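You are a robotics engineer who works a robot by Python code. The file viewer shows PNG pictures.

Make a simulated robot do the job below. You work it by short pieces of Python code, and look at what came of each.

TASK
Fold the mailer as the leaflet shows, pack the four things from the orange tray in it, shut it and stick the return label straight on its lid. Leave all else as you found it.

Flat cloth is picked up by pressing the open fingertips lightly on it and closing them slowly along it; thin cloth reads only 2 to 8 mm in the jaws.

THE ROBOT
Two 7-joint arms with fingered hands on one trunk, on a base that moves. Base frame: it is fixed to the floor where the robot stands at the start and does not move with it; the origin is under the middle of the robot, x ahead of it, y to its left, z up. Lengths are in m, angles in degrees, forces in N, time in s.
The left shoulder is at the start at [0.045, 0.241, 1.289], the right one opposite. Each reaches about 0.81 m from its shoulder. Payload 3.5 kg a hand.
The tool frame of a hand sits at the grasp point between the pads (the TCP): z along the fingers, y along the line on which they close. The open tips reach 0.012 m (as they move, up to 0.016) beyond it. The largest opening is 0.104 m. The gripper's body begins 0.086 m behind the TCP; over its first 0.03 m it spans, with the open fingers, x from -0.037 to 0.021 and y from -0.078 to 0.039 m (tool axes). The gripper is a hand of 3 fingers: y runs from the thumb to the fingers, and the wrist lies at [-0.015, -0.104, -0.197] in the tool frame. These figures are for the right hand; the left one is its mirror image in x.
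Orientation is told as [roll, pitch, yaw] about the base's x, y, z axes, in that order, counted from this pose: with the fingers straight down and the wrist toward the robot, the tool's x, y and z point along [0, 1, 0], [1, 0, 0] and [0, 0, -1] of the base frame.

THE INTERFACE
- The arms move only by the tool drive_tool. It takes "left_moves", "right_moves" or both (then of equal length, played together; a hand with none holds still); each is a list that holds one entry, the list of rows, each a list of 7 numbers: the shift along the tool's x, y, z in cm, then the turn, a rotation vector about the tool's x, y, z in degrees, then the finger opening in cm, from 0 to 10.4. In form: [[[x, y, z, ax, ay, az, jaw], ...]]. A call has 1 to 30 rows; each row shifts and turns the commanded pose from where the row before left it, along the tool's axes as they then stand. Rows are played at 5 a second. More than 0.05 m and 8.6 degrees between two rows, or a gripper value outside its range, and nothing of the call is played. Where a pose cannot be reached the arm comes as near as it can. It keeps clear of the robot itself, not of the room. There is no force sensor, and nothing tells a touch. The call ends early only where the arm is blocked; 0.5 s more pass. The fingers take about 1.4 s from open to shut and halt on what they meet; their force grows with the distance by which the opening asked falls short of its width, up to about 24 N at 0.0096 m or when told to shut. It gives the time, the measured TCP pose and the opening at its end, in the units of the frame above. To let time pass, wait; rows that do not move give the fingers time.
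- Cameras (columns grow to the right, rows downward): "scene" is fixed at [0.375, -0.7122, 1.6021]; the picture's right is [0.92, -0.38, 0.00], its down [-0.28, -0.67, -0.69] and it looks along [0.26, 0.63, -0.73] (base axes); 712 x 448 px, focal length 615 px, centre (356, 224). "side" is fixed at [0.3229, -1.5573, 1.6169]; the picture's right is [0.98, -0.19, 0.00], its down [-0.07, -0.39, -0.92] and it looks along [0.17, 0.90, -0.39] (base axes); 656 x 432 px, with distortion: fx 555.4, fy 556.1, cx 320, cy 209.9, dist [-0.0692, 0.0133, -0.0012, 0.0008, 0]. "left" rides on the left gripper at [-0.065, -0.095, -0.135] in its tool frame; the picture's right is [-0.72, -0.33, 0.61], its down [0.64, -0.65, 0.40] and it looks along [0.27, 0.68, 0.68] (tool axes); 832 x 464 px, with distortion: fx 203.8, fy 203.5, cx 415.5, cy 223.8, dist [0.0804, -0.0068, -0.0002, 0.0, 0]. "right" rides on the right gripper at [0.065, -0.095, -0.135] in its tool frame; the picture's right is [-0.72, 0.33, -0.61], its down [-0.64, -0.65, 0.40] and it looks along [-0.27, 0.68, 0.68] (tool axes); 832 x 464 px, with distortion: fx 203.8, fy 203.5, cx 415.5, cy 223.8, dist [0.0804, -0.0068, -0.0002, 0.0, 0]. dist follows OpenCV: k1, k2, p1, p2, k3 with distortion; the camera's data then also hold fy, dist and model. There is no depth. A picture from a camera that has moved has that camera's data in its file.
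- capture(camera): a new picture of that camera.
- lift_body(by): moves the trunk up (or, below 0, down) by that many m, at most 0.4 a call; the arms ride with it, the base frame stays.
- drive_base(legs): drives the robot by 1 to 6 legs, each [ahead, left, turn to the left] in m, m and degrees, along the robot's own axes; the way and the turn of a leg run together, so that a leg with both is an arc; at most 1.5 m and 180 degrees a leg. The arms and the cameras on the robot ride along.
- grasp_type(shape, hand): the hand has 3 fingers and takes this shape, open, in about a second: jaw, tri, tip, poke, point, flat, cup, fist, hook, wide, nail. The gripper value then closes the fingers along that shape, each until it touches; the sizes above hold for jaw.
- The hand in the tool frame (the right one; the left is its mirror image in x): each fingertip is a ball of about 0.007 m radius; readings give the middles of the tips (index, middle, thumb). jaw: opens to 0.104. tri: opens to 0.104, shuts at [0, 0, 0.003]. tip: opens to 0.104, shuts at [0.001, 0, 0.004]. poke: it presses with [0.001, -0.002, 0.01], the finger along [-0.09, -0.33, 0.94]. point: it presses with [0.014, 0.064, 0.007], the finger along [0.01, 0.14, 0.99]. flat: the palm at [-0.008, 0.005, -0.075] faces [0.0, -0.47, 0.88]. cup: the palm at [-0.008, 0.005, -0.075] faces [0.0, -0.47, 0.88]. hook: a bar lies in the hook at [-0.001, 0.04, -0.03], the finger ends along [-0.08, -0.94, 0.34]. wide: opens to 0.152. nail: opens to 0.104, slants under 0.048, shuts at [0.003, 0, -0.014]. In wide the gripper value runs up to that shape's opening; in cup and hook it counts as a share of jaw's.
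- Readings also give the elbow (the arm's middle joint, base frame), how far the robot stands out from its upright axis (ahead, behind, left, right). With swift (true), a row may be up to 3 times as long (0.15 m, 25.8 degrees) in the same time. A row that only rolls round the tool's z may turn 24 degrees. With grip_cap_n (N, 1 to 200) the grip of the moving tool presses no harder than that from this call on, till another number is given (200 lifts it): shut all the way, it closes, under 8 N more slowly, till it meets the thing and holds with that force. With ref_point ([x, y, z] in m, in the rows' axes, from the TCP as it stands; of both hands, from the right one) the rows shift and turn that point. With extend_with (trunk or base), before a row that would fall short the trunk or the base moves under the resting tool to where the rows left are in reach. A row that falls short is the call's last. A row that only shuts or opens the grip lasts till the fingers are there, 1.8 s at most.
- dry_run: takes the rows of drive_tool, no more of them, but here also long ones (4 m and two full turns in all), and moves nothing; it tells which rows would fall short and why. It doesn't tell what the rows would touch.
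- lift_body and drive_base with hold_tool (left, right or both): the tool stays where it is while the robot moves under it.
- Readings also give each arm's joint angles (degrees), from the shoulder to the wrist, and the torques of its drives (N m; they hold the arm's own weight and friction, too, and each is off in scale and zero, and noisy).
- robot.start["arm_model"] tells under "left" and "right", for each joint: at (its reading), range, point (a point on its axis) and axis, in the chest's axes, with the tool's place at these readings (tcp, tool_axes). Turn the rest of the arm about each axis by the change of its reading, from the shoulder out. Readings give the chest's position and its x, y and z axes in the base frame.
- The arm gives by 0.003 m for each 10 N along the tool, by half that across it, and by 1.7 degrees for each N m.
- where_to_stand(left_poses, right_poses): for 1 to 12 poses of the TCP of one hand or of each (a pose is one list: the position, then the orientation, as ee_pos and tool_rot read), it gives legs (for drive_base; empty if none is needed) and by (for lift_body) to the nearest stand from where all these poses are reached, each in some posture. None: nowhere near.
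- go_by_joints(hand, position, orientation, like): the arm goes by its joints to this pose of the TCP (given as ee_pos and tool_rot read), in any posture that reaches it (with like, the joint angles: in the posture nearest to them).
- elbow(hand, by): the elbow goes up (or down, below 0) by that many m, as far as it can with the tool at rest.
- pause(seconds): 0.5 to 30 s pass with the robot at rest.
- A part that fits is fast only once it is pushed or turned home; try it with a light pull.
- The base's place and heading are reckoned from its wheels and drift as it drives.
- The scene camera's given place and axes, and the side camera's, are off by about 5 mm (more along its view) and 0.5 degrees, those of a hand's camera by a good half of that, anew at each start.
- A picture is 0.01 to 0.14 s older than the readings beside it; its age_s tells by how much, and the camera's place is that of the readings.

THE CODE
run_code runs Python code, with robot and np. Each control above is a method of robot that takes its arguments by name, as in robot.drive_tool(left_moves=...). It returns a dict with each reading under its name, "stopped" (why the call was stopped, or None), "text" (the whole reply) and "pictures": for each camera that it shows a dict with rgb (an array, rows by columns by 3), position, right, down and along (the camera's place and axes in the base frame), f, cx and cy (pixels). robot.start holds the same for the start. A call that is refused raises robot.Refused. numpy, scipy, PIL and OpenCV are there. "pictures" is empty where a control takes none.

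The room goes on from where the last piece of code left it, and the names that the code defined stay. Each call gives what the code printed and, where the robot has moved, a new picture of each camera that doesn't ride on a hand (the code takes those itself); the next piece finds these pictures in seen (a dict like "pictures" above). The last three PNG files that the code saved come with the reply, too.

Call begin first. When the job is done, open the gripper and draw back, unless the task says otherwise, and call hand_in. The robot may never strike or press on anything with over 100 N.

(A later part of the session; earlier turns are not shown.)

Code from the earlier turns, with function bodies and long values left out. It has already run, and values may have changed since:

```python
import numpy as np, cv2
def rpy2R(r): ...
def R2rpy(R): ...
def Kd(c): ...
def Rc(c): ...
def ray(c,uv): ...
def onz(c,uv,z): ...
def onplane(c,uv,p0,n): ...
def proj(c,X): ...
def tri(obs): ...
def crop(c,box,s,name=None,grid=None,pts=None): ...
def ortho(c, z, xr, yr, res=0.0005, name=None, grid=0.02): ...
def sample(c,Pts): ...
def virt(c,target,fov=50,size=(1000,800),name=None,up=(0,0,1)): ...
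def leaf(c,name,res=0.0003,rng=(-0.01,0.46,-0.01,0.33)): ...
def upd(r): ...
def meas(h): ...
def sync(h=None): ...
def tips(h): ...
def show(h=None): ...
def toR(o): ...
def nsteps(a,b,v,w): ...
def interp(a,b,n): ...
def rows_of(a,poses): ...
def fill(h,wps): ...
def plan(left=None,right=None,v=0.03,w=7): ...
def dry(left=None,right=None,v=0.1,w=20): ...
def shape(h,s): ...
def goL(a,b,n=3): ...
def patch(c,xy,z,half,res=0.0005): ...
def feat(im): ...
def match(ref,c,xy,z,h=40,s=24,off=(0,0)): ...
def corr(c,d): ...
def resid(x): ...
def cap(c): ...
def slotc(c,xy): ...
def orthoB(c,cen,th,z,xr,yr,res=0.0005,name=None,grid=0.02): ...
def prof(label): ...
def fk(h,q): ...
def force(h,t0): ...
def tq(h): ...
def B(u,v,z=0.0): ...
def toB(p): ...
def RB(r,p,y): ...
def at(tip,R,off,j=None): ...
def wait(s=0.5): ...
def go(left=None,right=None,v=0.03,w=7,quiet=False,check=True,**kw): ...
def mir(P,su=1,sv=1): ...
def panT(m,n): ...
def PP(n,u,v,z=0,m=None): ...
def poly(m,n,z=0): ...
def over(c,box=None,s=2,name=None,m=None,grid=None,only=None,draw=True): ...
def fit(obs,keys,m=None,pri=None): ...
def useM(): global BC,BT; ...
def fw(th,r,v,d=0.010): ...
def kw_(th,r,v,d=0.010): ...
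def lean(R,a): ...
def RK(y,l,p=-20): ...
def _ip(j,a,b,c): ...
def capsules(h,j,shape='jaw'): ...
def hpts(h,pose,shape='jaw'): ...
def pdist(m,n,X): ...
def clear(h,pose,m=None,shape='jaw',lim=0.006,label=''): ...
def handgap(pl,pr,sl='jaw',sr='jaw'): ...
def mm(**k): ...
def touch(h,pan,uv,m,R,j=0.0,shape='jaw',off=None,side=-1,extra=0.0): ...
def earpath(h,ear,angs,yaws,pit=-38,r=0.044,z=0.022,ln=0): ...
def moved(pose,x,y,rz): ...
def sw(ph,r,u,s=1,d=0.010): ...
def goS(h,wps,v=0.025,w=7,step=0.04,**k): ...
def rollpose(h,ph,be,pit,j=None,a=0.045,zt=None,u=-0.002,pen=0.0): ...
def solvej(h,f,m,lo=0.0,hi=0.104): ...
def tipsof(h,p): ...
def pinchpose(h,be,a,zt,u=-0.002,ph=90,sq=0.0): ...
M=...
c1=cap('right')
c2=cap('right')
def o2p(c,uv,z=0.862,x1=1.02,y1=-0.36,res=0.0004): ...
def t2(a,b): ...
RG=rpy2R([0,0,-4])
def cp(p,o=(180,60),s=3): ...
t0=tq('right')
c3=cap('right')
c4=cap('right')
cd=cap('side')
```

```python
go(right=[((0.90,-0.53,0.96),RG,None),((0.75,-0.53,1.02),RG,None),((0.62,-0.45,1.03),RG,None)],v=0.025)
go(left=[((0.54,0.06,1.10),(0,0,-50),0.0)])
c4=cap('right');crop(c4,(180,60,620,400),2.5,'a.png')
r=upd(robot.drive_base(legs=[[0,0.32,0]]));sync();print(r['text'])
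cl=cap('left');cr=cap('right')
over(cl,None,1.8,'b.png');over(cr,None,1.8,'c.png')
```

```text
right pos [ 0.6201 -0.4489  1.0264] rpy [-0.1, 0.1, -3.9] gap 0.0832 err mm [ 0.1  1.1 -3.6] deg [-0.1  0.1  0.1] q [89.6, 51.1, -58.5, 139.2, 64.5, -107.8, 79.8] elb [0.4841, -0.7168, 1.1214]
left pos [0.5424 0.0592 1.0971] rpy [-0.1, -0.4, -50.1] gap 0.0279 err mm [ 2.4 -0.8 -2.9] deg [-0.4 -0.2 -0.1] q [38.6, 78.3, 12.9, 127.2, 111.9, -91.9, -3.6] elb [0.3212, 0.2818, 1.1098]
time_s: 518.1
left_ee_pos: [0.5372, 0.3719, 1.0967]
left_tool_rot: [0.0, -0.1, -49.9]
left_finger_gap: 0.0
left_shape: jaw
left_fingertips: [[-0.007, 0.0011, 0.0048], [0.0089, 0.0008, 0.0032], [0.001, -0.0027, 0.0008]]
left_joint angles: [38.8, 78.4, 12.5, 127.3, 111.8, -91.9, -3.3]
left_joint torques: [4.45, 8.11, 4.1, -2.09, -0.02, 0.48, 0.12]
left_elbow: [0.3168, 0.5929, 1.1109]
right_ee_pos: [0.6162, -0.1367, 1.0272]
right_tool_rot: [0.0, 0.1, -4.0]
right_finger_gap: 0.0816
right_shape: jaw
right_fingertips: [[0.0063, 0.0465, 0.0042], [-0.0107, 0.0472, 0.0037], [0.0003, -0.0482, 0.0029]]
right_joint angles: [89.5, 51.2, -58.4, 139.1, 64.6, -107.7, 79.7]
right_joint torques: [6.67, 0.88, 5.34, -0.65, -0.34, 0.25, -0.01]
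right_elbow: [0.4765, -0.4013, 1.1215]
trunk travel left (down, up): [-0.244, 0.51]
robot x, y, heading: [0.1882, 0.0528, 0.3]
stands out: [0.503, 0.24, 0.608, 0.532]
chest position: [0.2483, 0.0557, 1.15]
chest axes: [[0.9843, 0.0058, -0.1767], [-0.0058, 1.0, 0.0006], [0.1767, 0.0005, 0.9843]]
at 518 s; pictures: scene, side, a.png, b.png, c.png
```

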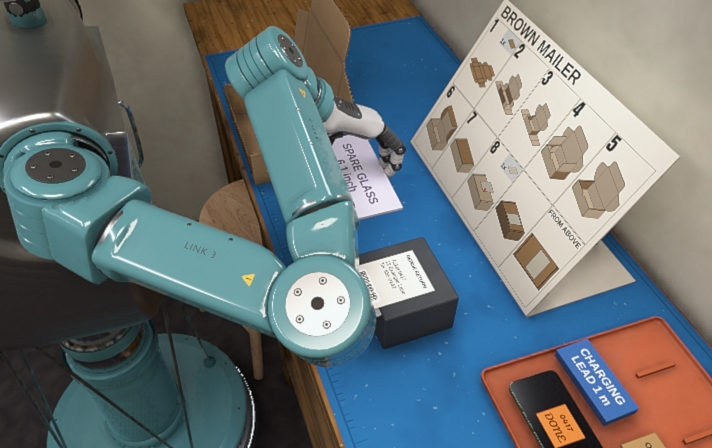

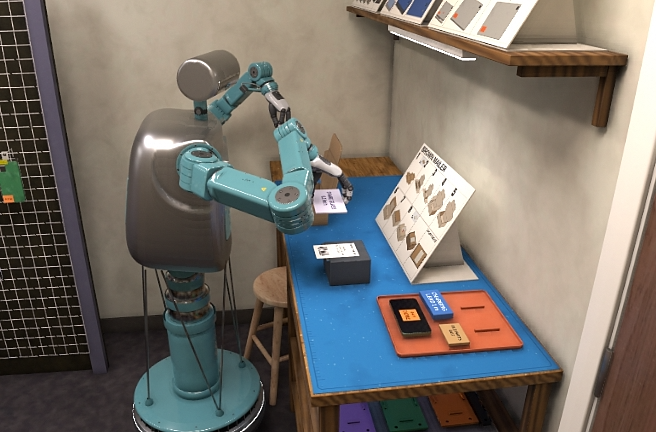

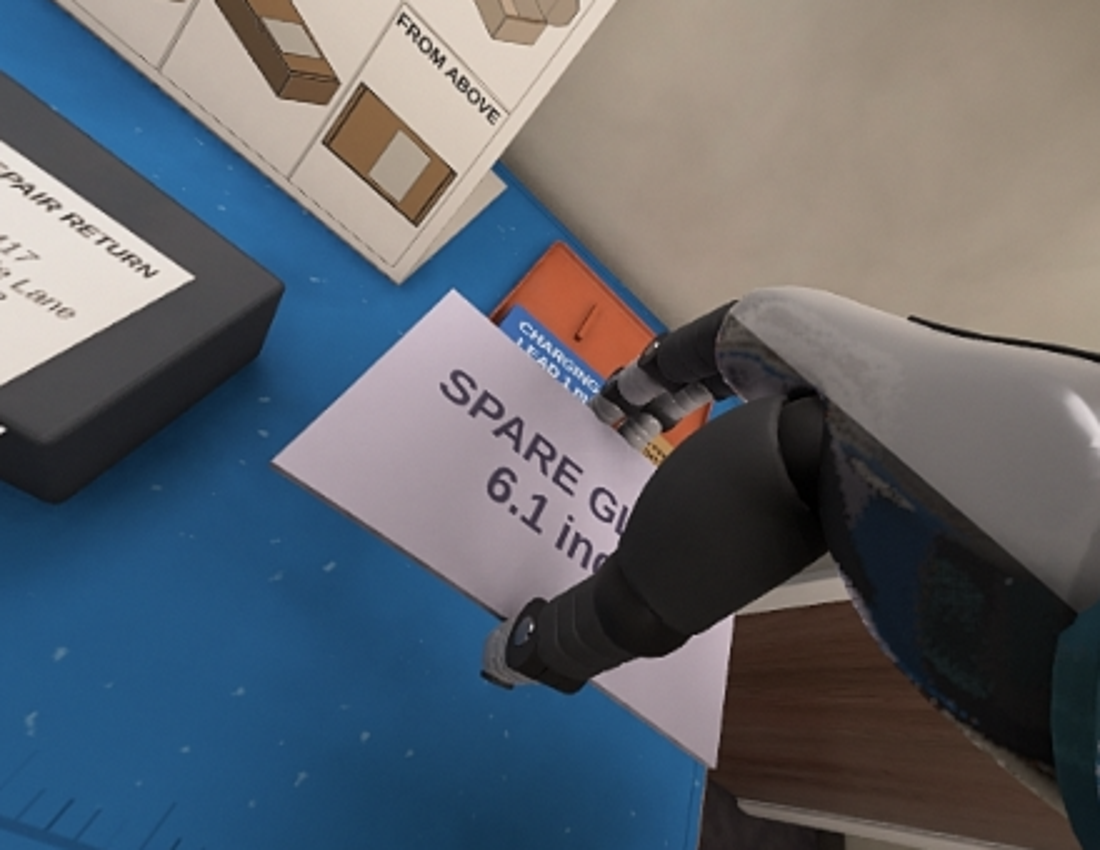

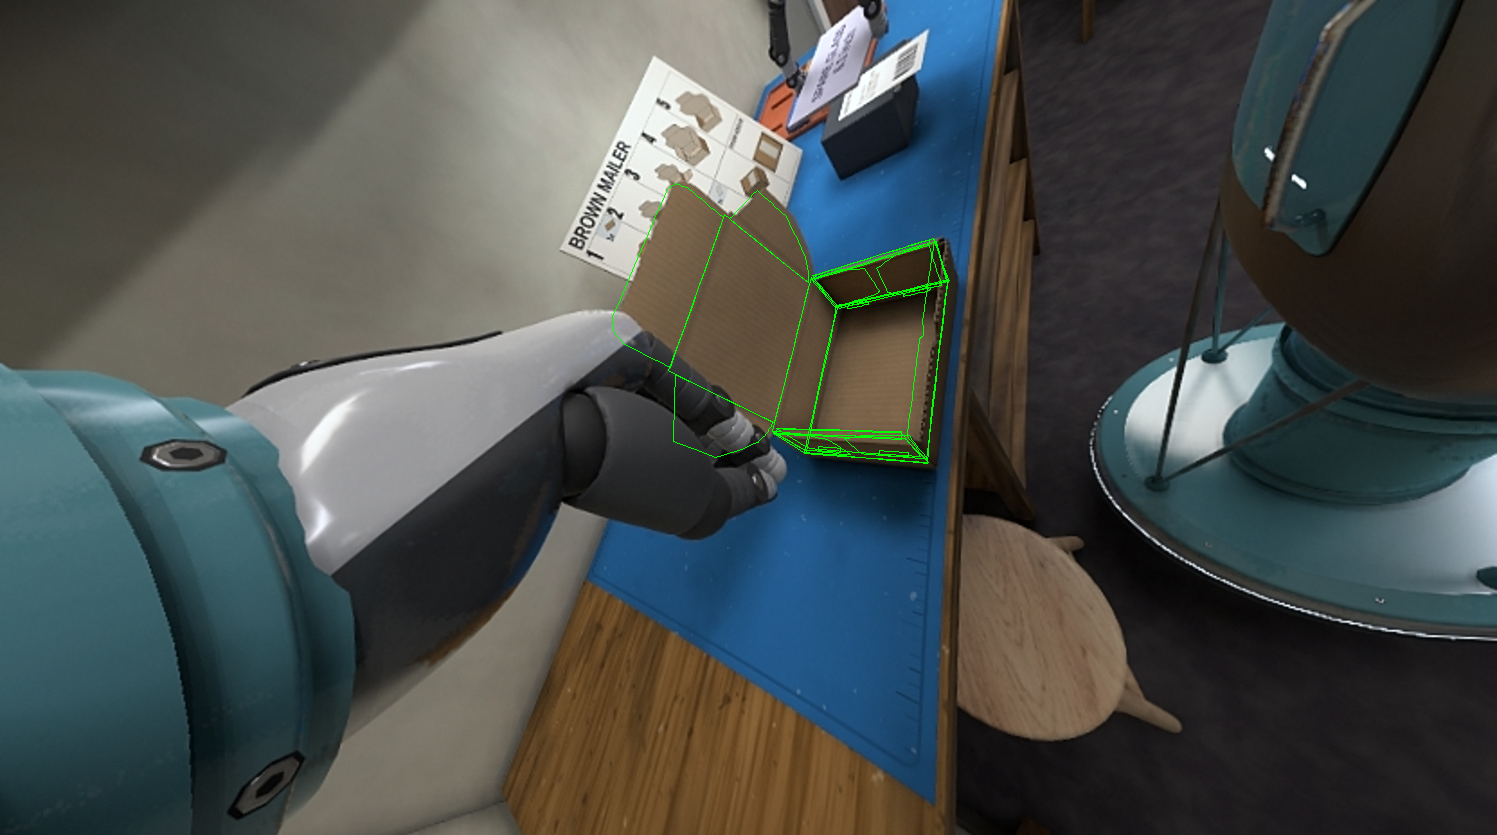

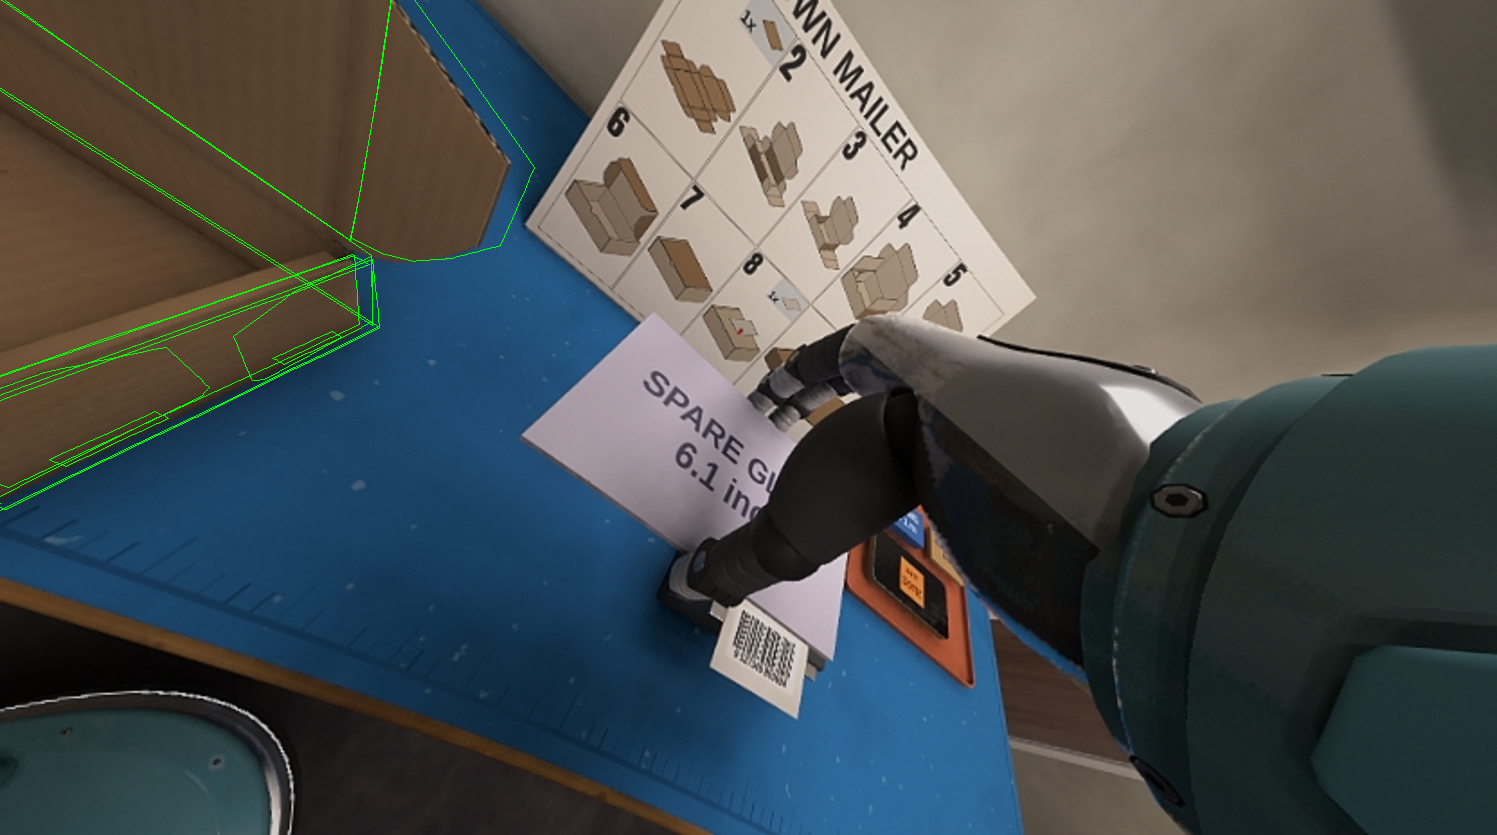

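```python
go(right=[((0.575,0.0,1.0),RG,None),((0.575,0.09,0.99),RG,None)],left=[((0.56,0.36,1.04),(0,0,-55),0.0)],v=0.025)
wait(0.5)
cl=cap('left');cr=cap('right')
over(cl,(380,60,600,320),4.5,'b.png',grid=20,draw=False);over(cr,(0,0,480,464),2.4,'c.png',grid=40,draw=False);over(cr,(0,0,480,464),2.4,'a.png')
```

```text
left pos [0.5601 0.3617 1.0405] rpy [-0.2, 0.2, -54.9] gap 0.0 err mm [0.1 1.7 0.5] deg [0.  0.3 0.1] q [34.5, 72.6, 7.2, 127.9, 104.6, -88.8, -10.1] elb [0.3285, 0.5872, 1.0762]
right pos [0.5738 0.0891 0.9925] rpy [0.0, 0.1, -4.0] gap 0.0819 err mm [-1.2 -0.9  2.5] deg [0.  0.1 0. ] q [116.7, 5.2, -92.4, 121.2, 71.4, -99.3, 118.9] elb [0.5612, -0.1803, 1.2255]
at 522 s; pictures: scene, side, b.png, c.png, a.png
```

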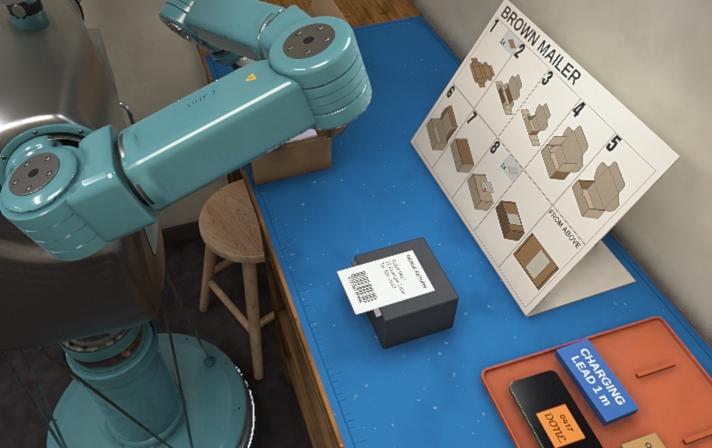

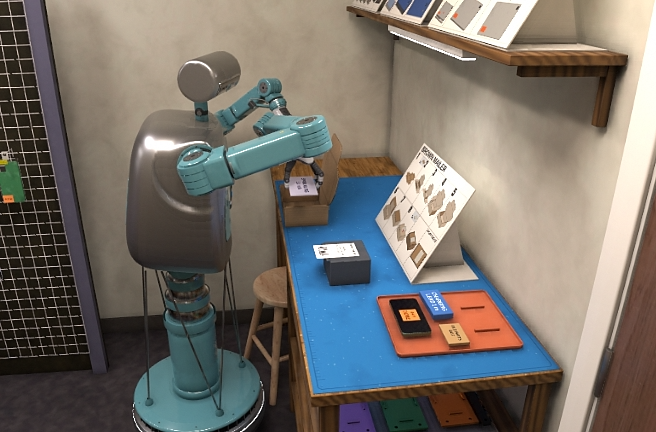

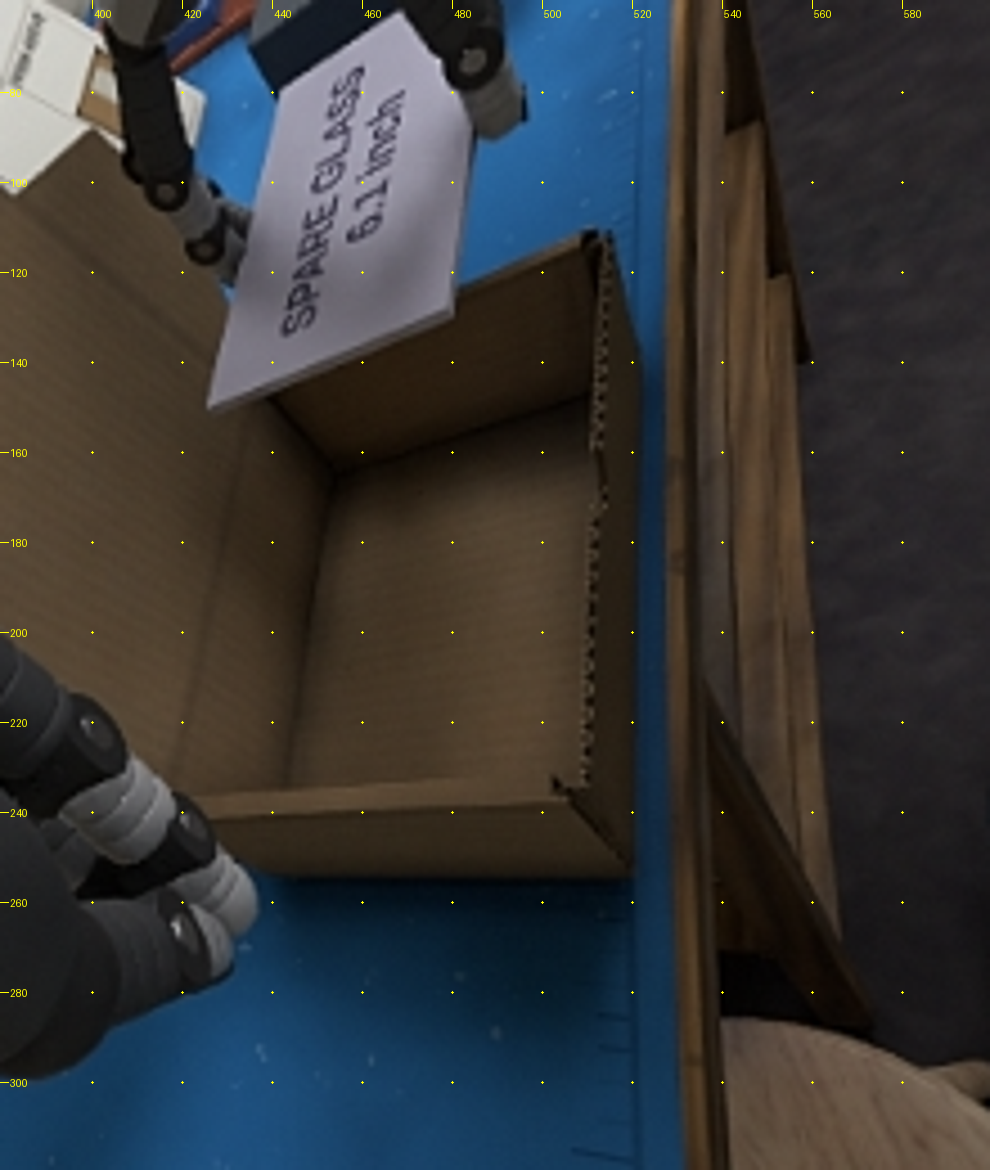

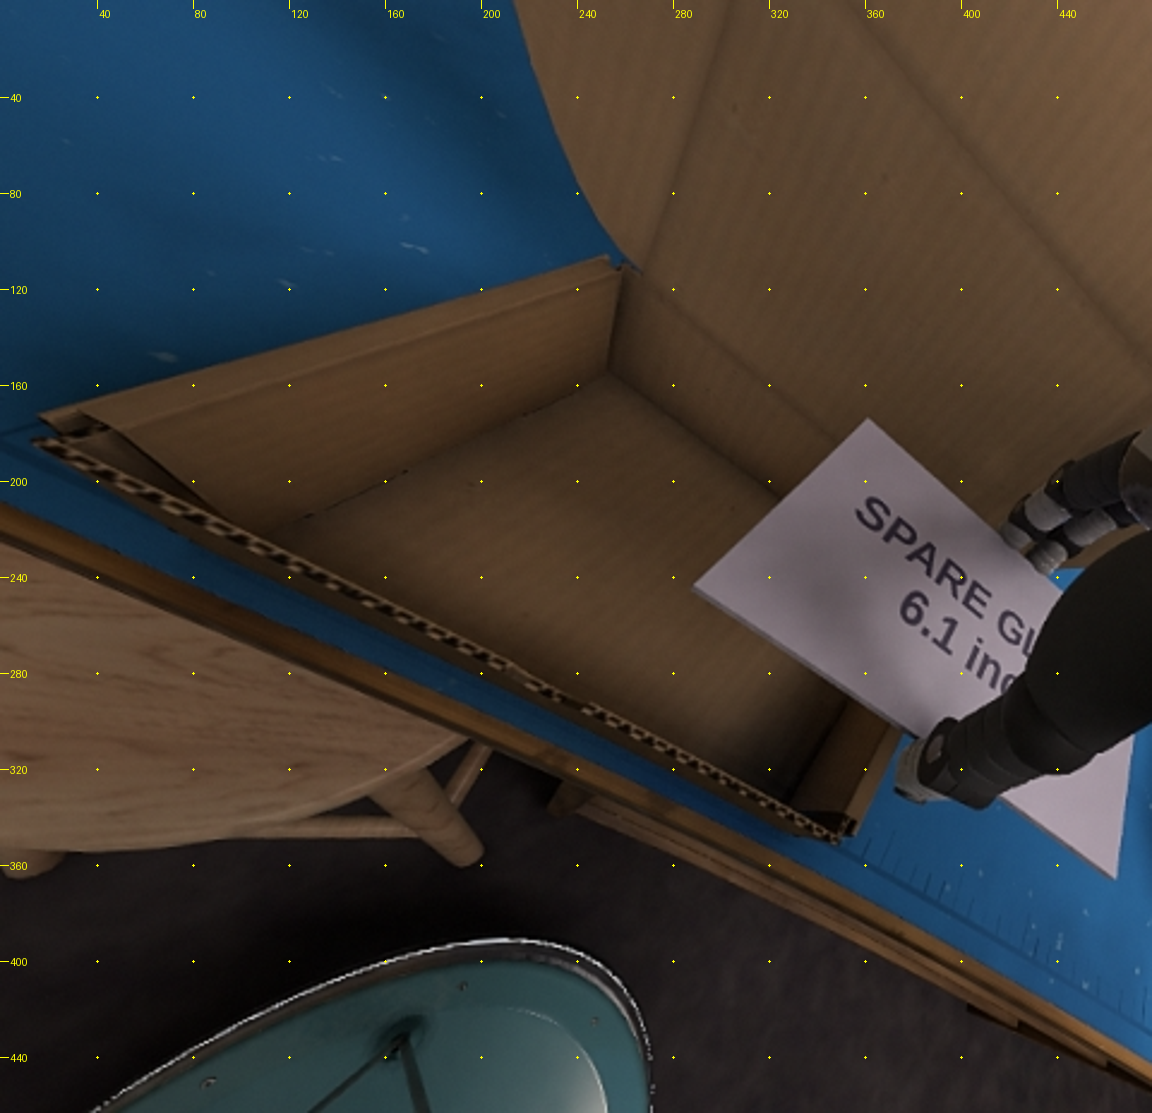

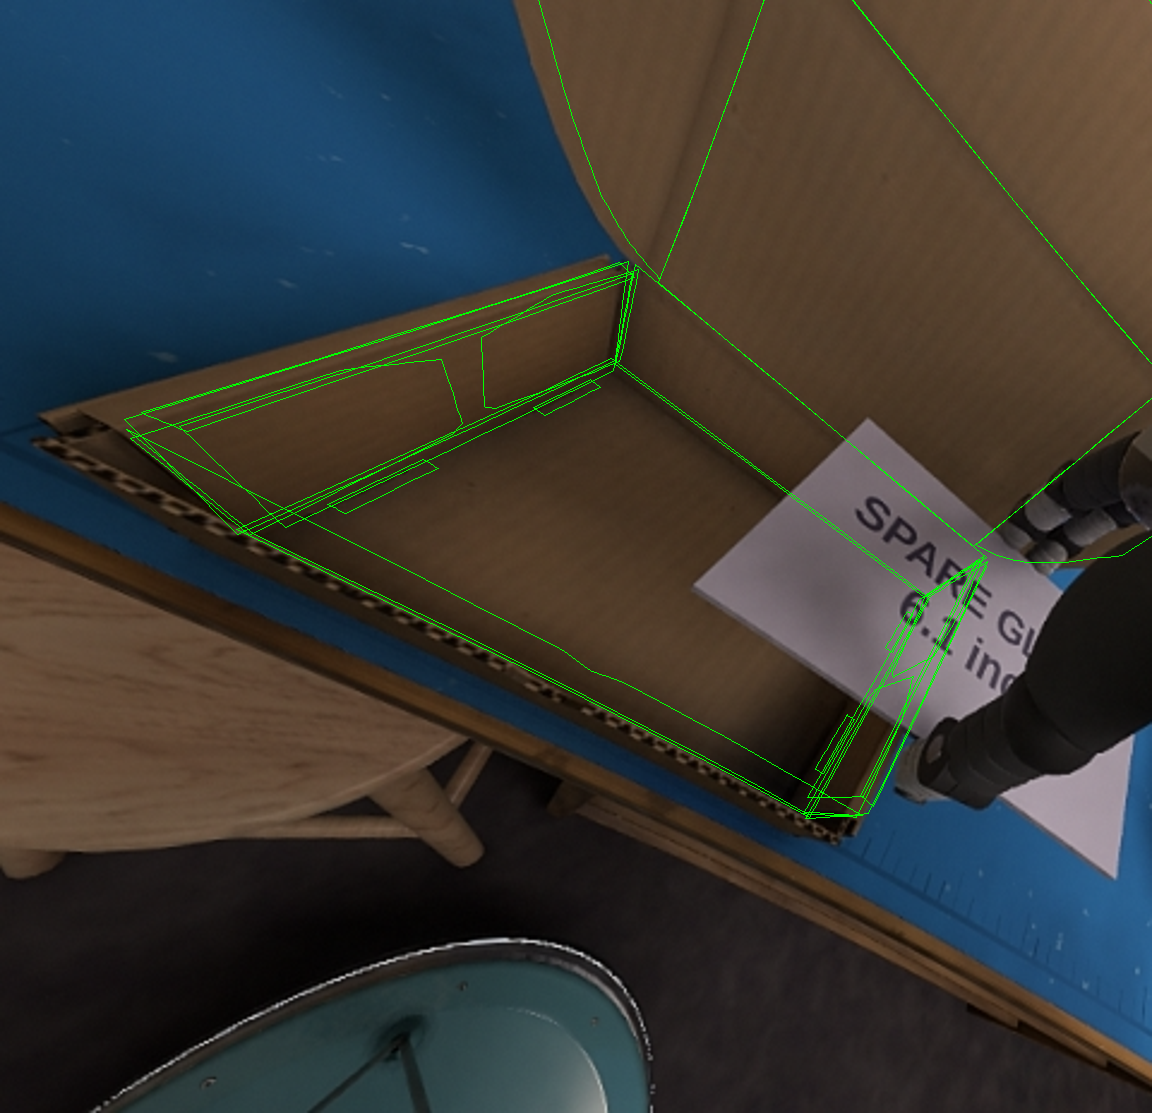

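```python
R_=lambda p:np.array(p)/2.4-0.5
L_=lambda p:np.array(p)/4.5+[380,60]-0.5
for n,a,b in (('SLtopF',(38,413),(572,799)),('FtopL',(31,440),(588,789)),('FtopR',(838,843),(611,232)),('SRtopF',(857,836),(597,229))):
    print(n,tri([(cr,R_(a)),(cl,L_(b))]))
for n,c,p,z in (('SLtopK',cr,R_((608,256)),0.927),('SLtopF',cr,R_((38,413)),0.927),('SRtopF',cr,R_((857,836)),0.927),('floorKL',cr,R_((608,371)),0.856),('floorKR',cl,L_((335,470)),0.856),('SLbotF',cl,L_((632,878)),0.854)):
    print(n,onz(c,p,z))
ortho(cr,0.927,(0.48,0.70),(0.05,0.32),0.00025,'a.png',0.01)
ortho(cr,0.856,(0.48,0.70),(0.05,0.32),0.00025,'b.png',0.01)
print([ (n,np.round(PP(n,u,v,z),4)) for n,u,v,z in (('SL',-.07,.177,-0.003),('SL',.07,.177,-0.003),('F',-.137,.106,-0.003))])
dry(right=[((0.585,0.185,0.99),RG,None),((0.585,0.185,0.868),RG,None)])
print(robot.start['arm_model']['right']['range'])
```

```text
SLtopF (array([0.5258, 0.295 , 0.9222]), [array([-3.6,  1.8]), array([-1.3,  0.1])])
FtopL (array([0.5215, 0.2918, 0.9203]), [array([-2.,  1.]), array([-0.7,  0.1])])
FtopR (array([0.5116, 0.0765, 0.9166]), [array([-0.5,  1.2]), array([-0.6,  0.3])])
SRtopF (array([0.5163, 0.0699, 0.9152]), [array([-0.4,  1. ]), array([-0.5,  0.2])])
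SLtopK [0.6646 0.2841 0.927 ]
SLtopF [0.5262 0.2923 0.927 ]
SRtopF [0.5153 0.0749 0.927 ]
floorKL [0.6643 0.279  0.856 ]
floorKR [0.6508 0.0772 0.856 ]
SLbotF [0.5265 0.2956 0.854 ]
[('SL', array([0.5333, 0.2911, 0.923 ])), ('SL', array([0.6731, 0.285 , 0.923 ])), ('F', array([0.5285, 0.2863, 0.9228]))]
every row is in reach
right fingertips at the last pose, as now bent (base frame): [[0.632, 0.187, 0.865], [0.631, 0.17, 0.865], [0.536, 0.187, 0.866]]
[[-66.0, 170.0], [-23.0, 147.0], [-147.0, 147.0], [2.0, 144.0], [-164.0, 164.0], [-115.0, 115.0], [-172.0, 172.0]]
at 522 s; pictures: scene, side, a.png, b.png
```

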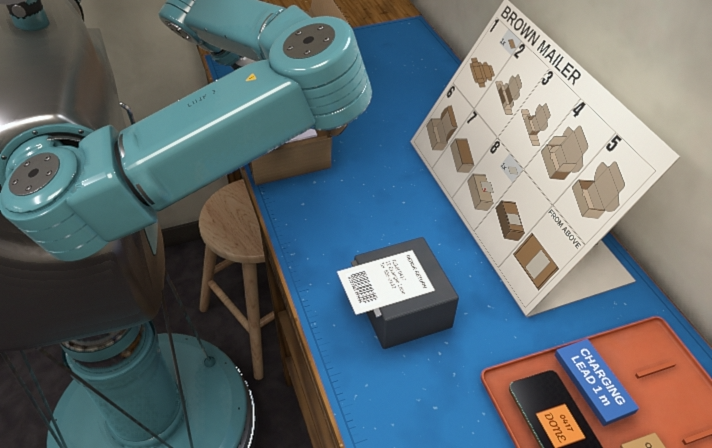

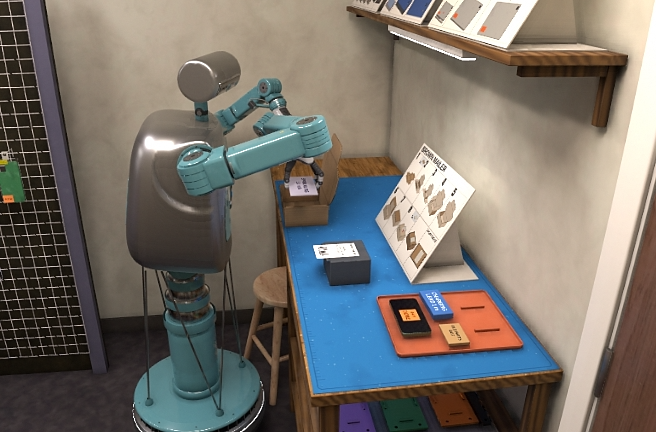

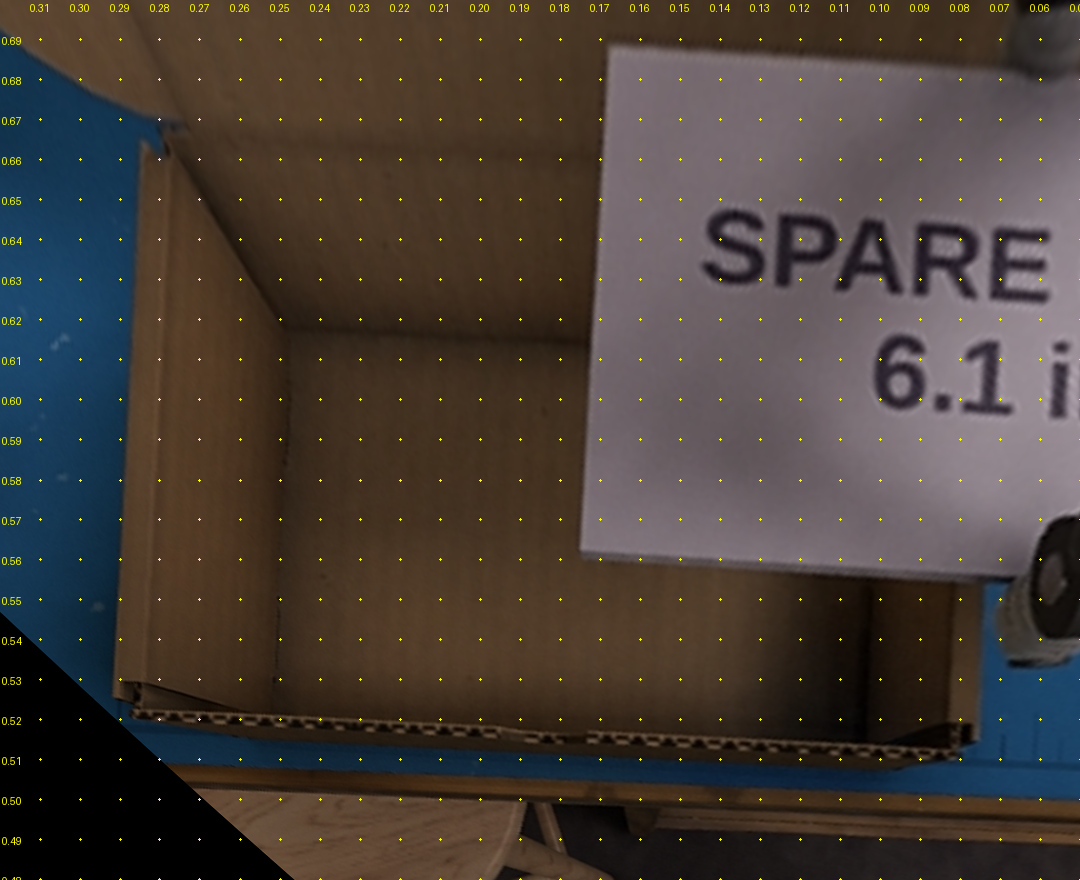

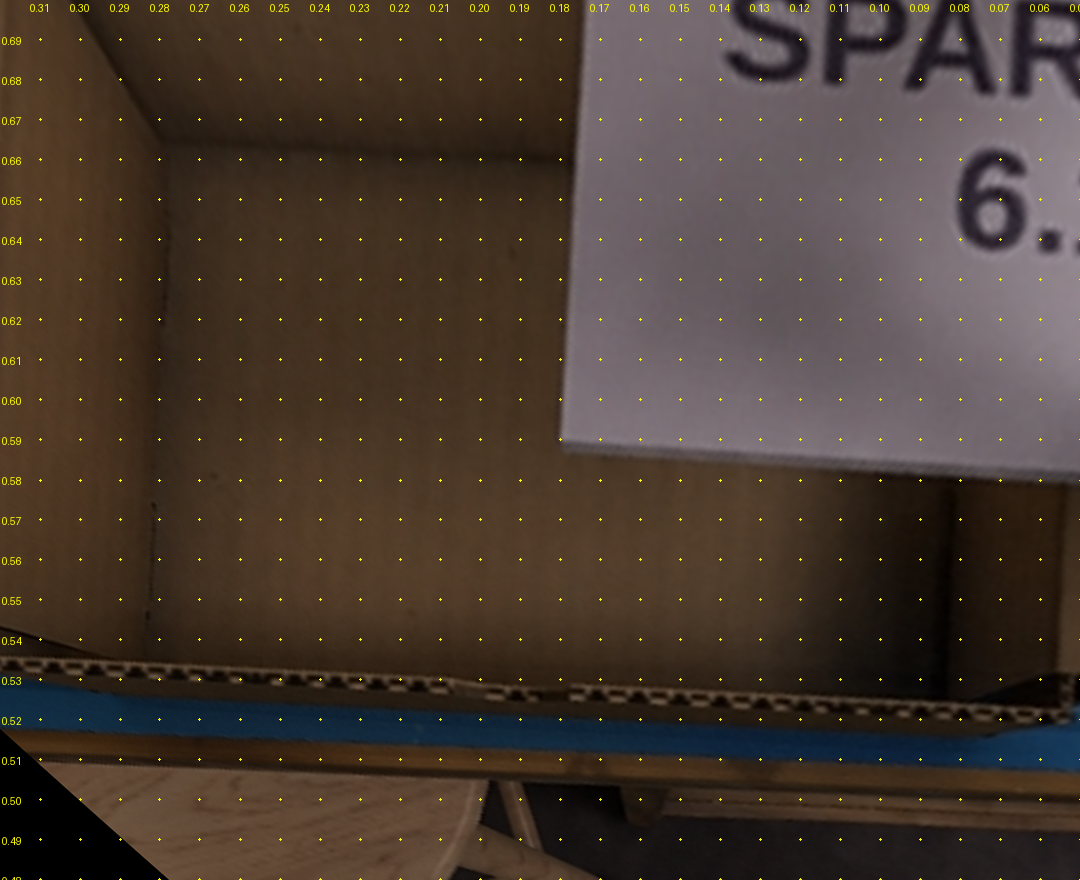

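```python
M.update(x=0.591,y=0.1815,rz=-2.8,F=85,K=87);useM()
RP=RB(0,0,0)
go(right=[(B(-0.007,0,0.12),RP,None),(B(-0.007,0,0.085),RP,None)],v=0.02)
wait(0.5);t0=tq('right')
go(right=[(B(-0.007,0,0.05),RP,None)],v=0.008);wait(0.5);show('right');print(force('right',t0),toB(tips('right')))
cl=cap('left');cr=cap('right')
over(cl,(380,60,600,320),4.5,'b.png',draw=False);over(cr,(100,30,620,464),2.4,'a.png',only=['base','F','K'])
```

```text
right pos [0.5846 0.1807 0.9412] rpy [-0.2, 0.3, -3.0] gap 0.0824 err mm [ 0.6 -1.1  0.2] deg [-0.2  0.3 -0.2] q [106.1, -11.3, -95.5, 101.1, 61.3, -98.5, 114.8] elb [0.5564, -0.0941, 1.1739]
right pos [0.5833 0.1805 0.9068] rpy [-0.2, 0.2, -3.0] gap 0.0824 err mm [-0.7 -1.3  0.8] deg [-0.2  0.2 -0.2] q [97.3, -11.1, -95.6, 100.6, 52.9, -101.3, 113.3] elb [0.5585, -0.0953, 1.1267]
right pos [0.5834 0.1806 0.9064] rpy [-0.2, 0.2, -3.0] gap 0.0824 err mm [-0.6 -1.2  0.4] deg [-0.2  0.2 -0.2] q [97.3, -11.2, -95.7, 100.6, 52.9, -101.3, 113.3] elb [0.5585, -0.0953, 1.1267]
[ 0.6313 -0.5188 -0.6238] [[ 0.0392  0.0043  0.0459]
 [ 0.0394 -0.0121  0.0453]
 [-0.0554 -0.0013  0.0477]]
at 526 s; pictures: scene, side, b.png, a.png
```

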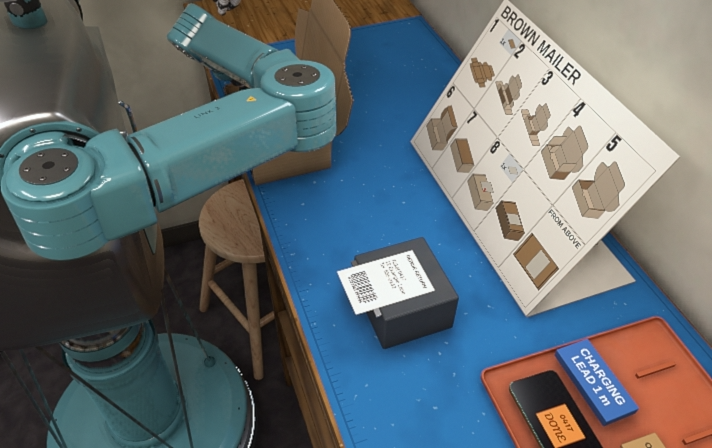

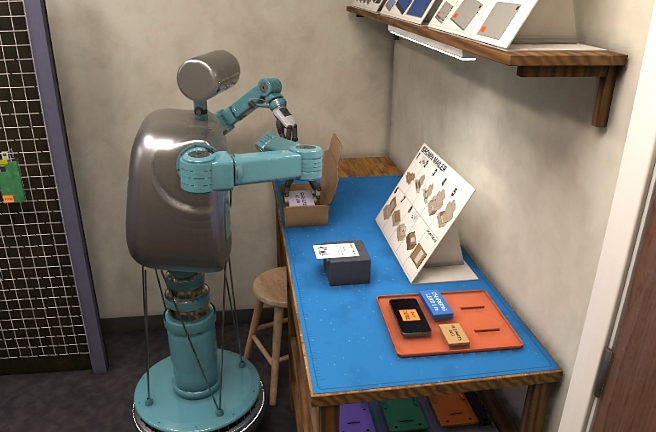

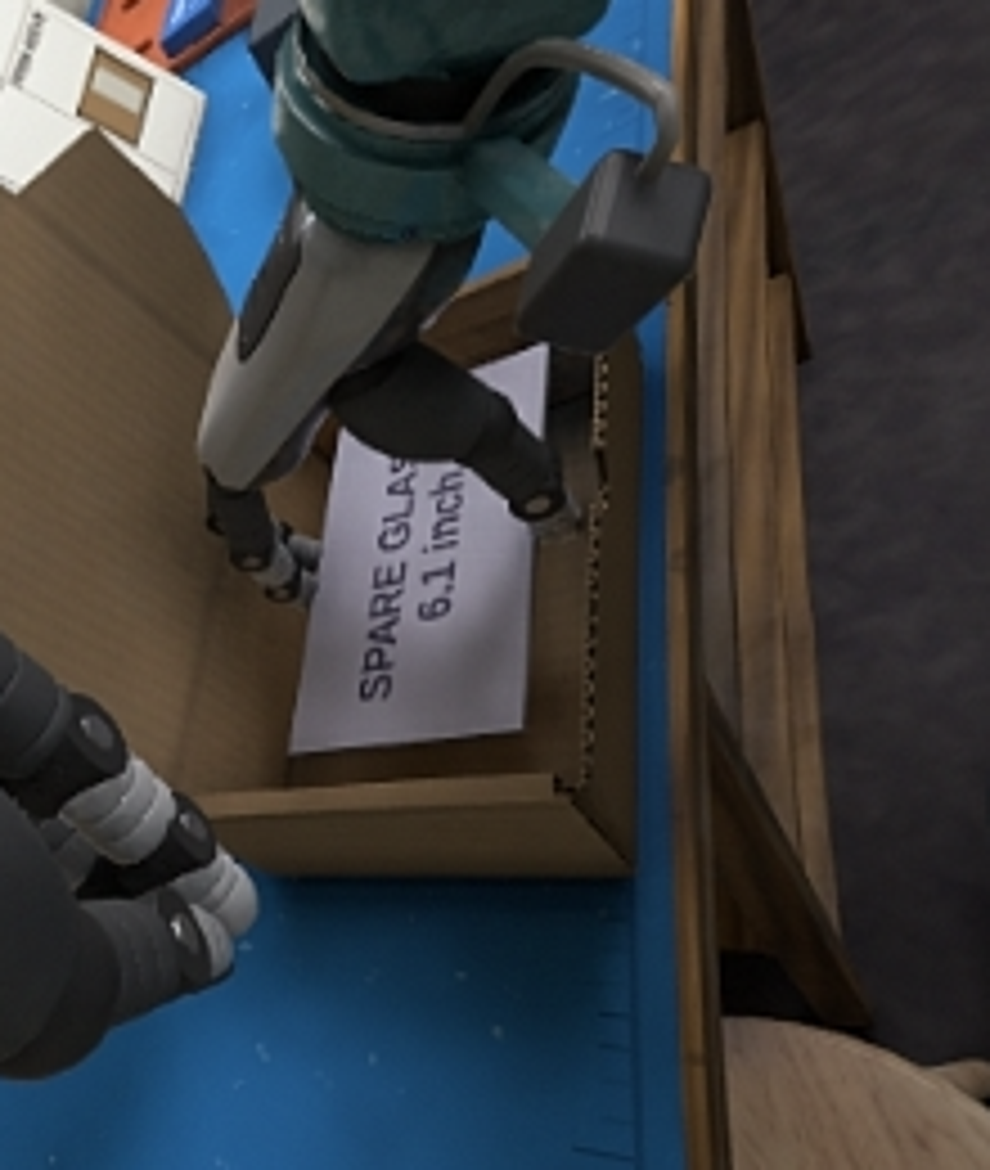

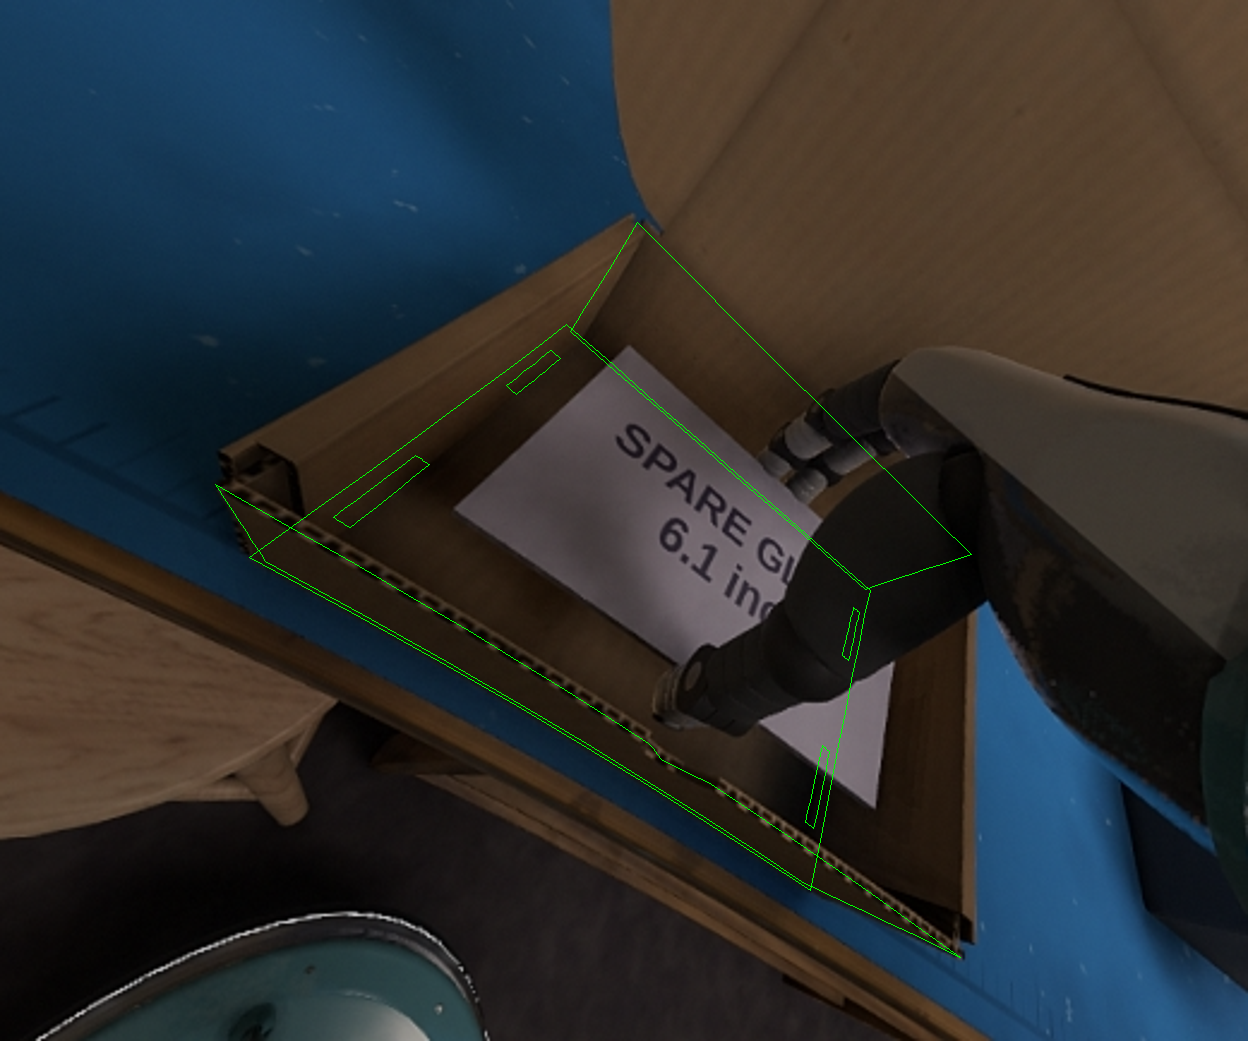

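```python
for z in (0.025,0.014,0.0105):
    go(right=[(B(-0.006,0.001,z),RP,None)],v=0.006,quiet=True);wait(0.5);show('right');print(np.round(force('right',t0),1),np.round(toB(tips('right')),4).tolist())
cr=cap('right');over(cr,(100,30,620,464),2.0,'c.png',only=['base','F','K'])
go(right=[(None,None,0.089)]);wait(0.6);show('right');print(np.round(force('right',t0),1),np.round(toB(tips('right')),4).tolist())
cl=cap('left');cr=cap('right')
over(cl,(380,60,600,320),4.5,'b.png',draw=False);over(cr,(100,30,620,464),2.0,'a.png',only=['base','F','K'])
```

```text
right pos [0.5844 0.1824 0.8816] rpy [-0.2, 0.3, -3.0] gap 0.0824 err mm [-0.7 -0.4  0.6] deg [-0.2  0.3 -0.2] q [91.9, -11.1, -96.6, 99.1, 47.5, -101.4, 111.9] elb [0.5517, -0.0946, 1.1022]
[ 2.2 -0.  -3.1] [[0.0401, 0.0061, 0.021], [0.0403, -0.0102, 0.0204], [-0.0545, 0.0005, 0.023]]
right pos [0.5843 0.1827 0.8714] rpy [-0.2, 0.3, -3.0] gap 0.0824 err mm [-0.8 -0.1  1.4] deg [-0.2  0.3 -0.2] q [88.1, -10.9, -95.7, 98.6, 43.6, -102.8, 110.0] elb [0.553, -0.0983, 1.0834]
[ 3.1 -0.2 -4. ] [[0.0399, 0.0064, 0.0108], [0.0402, -0.0099, 0.0102], [-0.0546, 0.0008, 0.0128]]
right pos [0.5844 0.1831 0.8675] rpy [-0.2, 0.3, -3.0] gap 0.0824 err mm [-0.7  0.3  1. ] deg [-0.2  0.3 -0.2] q [87.7, -10.9, -96.1, 98.4, 43.2, -102.4, 110.1] elb [0.5519, -0.0966, 1.0818]
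[ 2.9 -0.2 -3.7] [[0.04, 0.0068, 0.0069], [0.0403, -0.0095, 0.0063], [-0.0545, 0.0012, 0.0089]]
right pos [0.5845 0.1831 0.8676] rpy [-0.2, 0.2, -3.0] gap 0.087 err mm [-0.6  0.3  1.1] deg [-0.2  0.2 -0.2] q [87.7, -10.9, -96.1, 98.4, 43.2, -102.4, 110.1] elb [0.5519, -0.0966, 1.0818]
right pos [0.5845 0.1831 0.8676] rpy [-0.2, 0.2, -3.0] gap 0.0874 err mm [-0.6  0.3  1.1] deg [-0.2  0.2 -0.2] q [87.7, -10.9, -96.1, 98.4, 43.2, -102.4, 110.1] elb [0.5519, -0.0966, 1.0818]
[ 3.3 -0.3 -4. ] [[0.0443, 0.0081, 0.0081], [0.045, -0.0097, 0.0068], [-0.0576, 0.0023, 0.0079]]
at 532 s; pictures: scene, side, c.png, b.png, a.png
```

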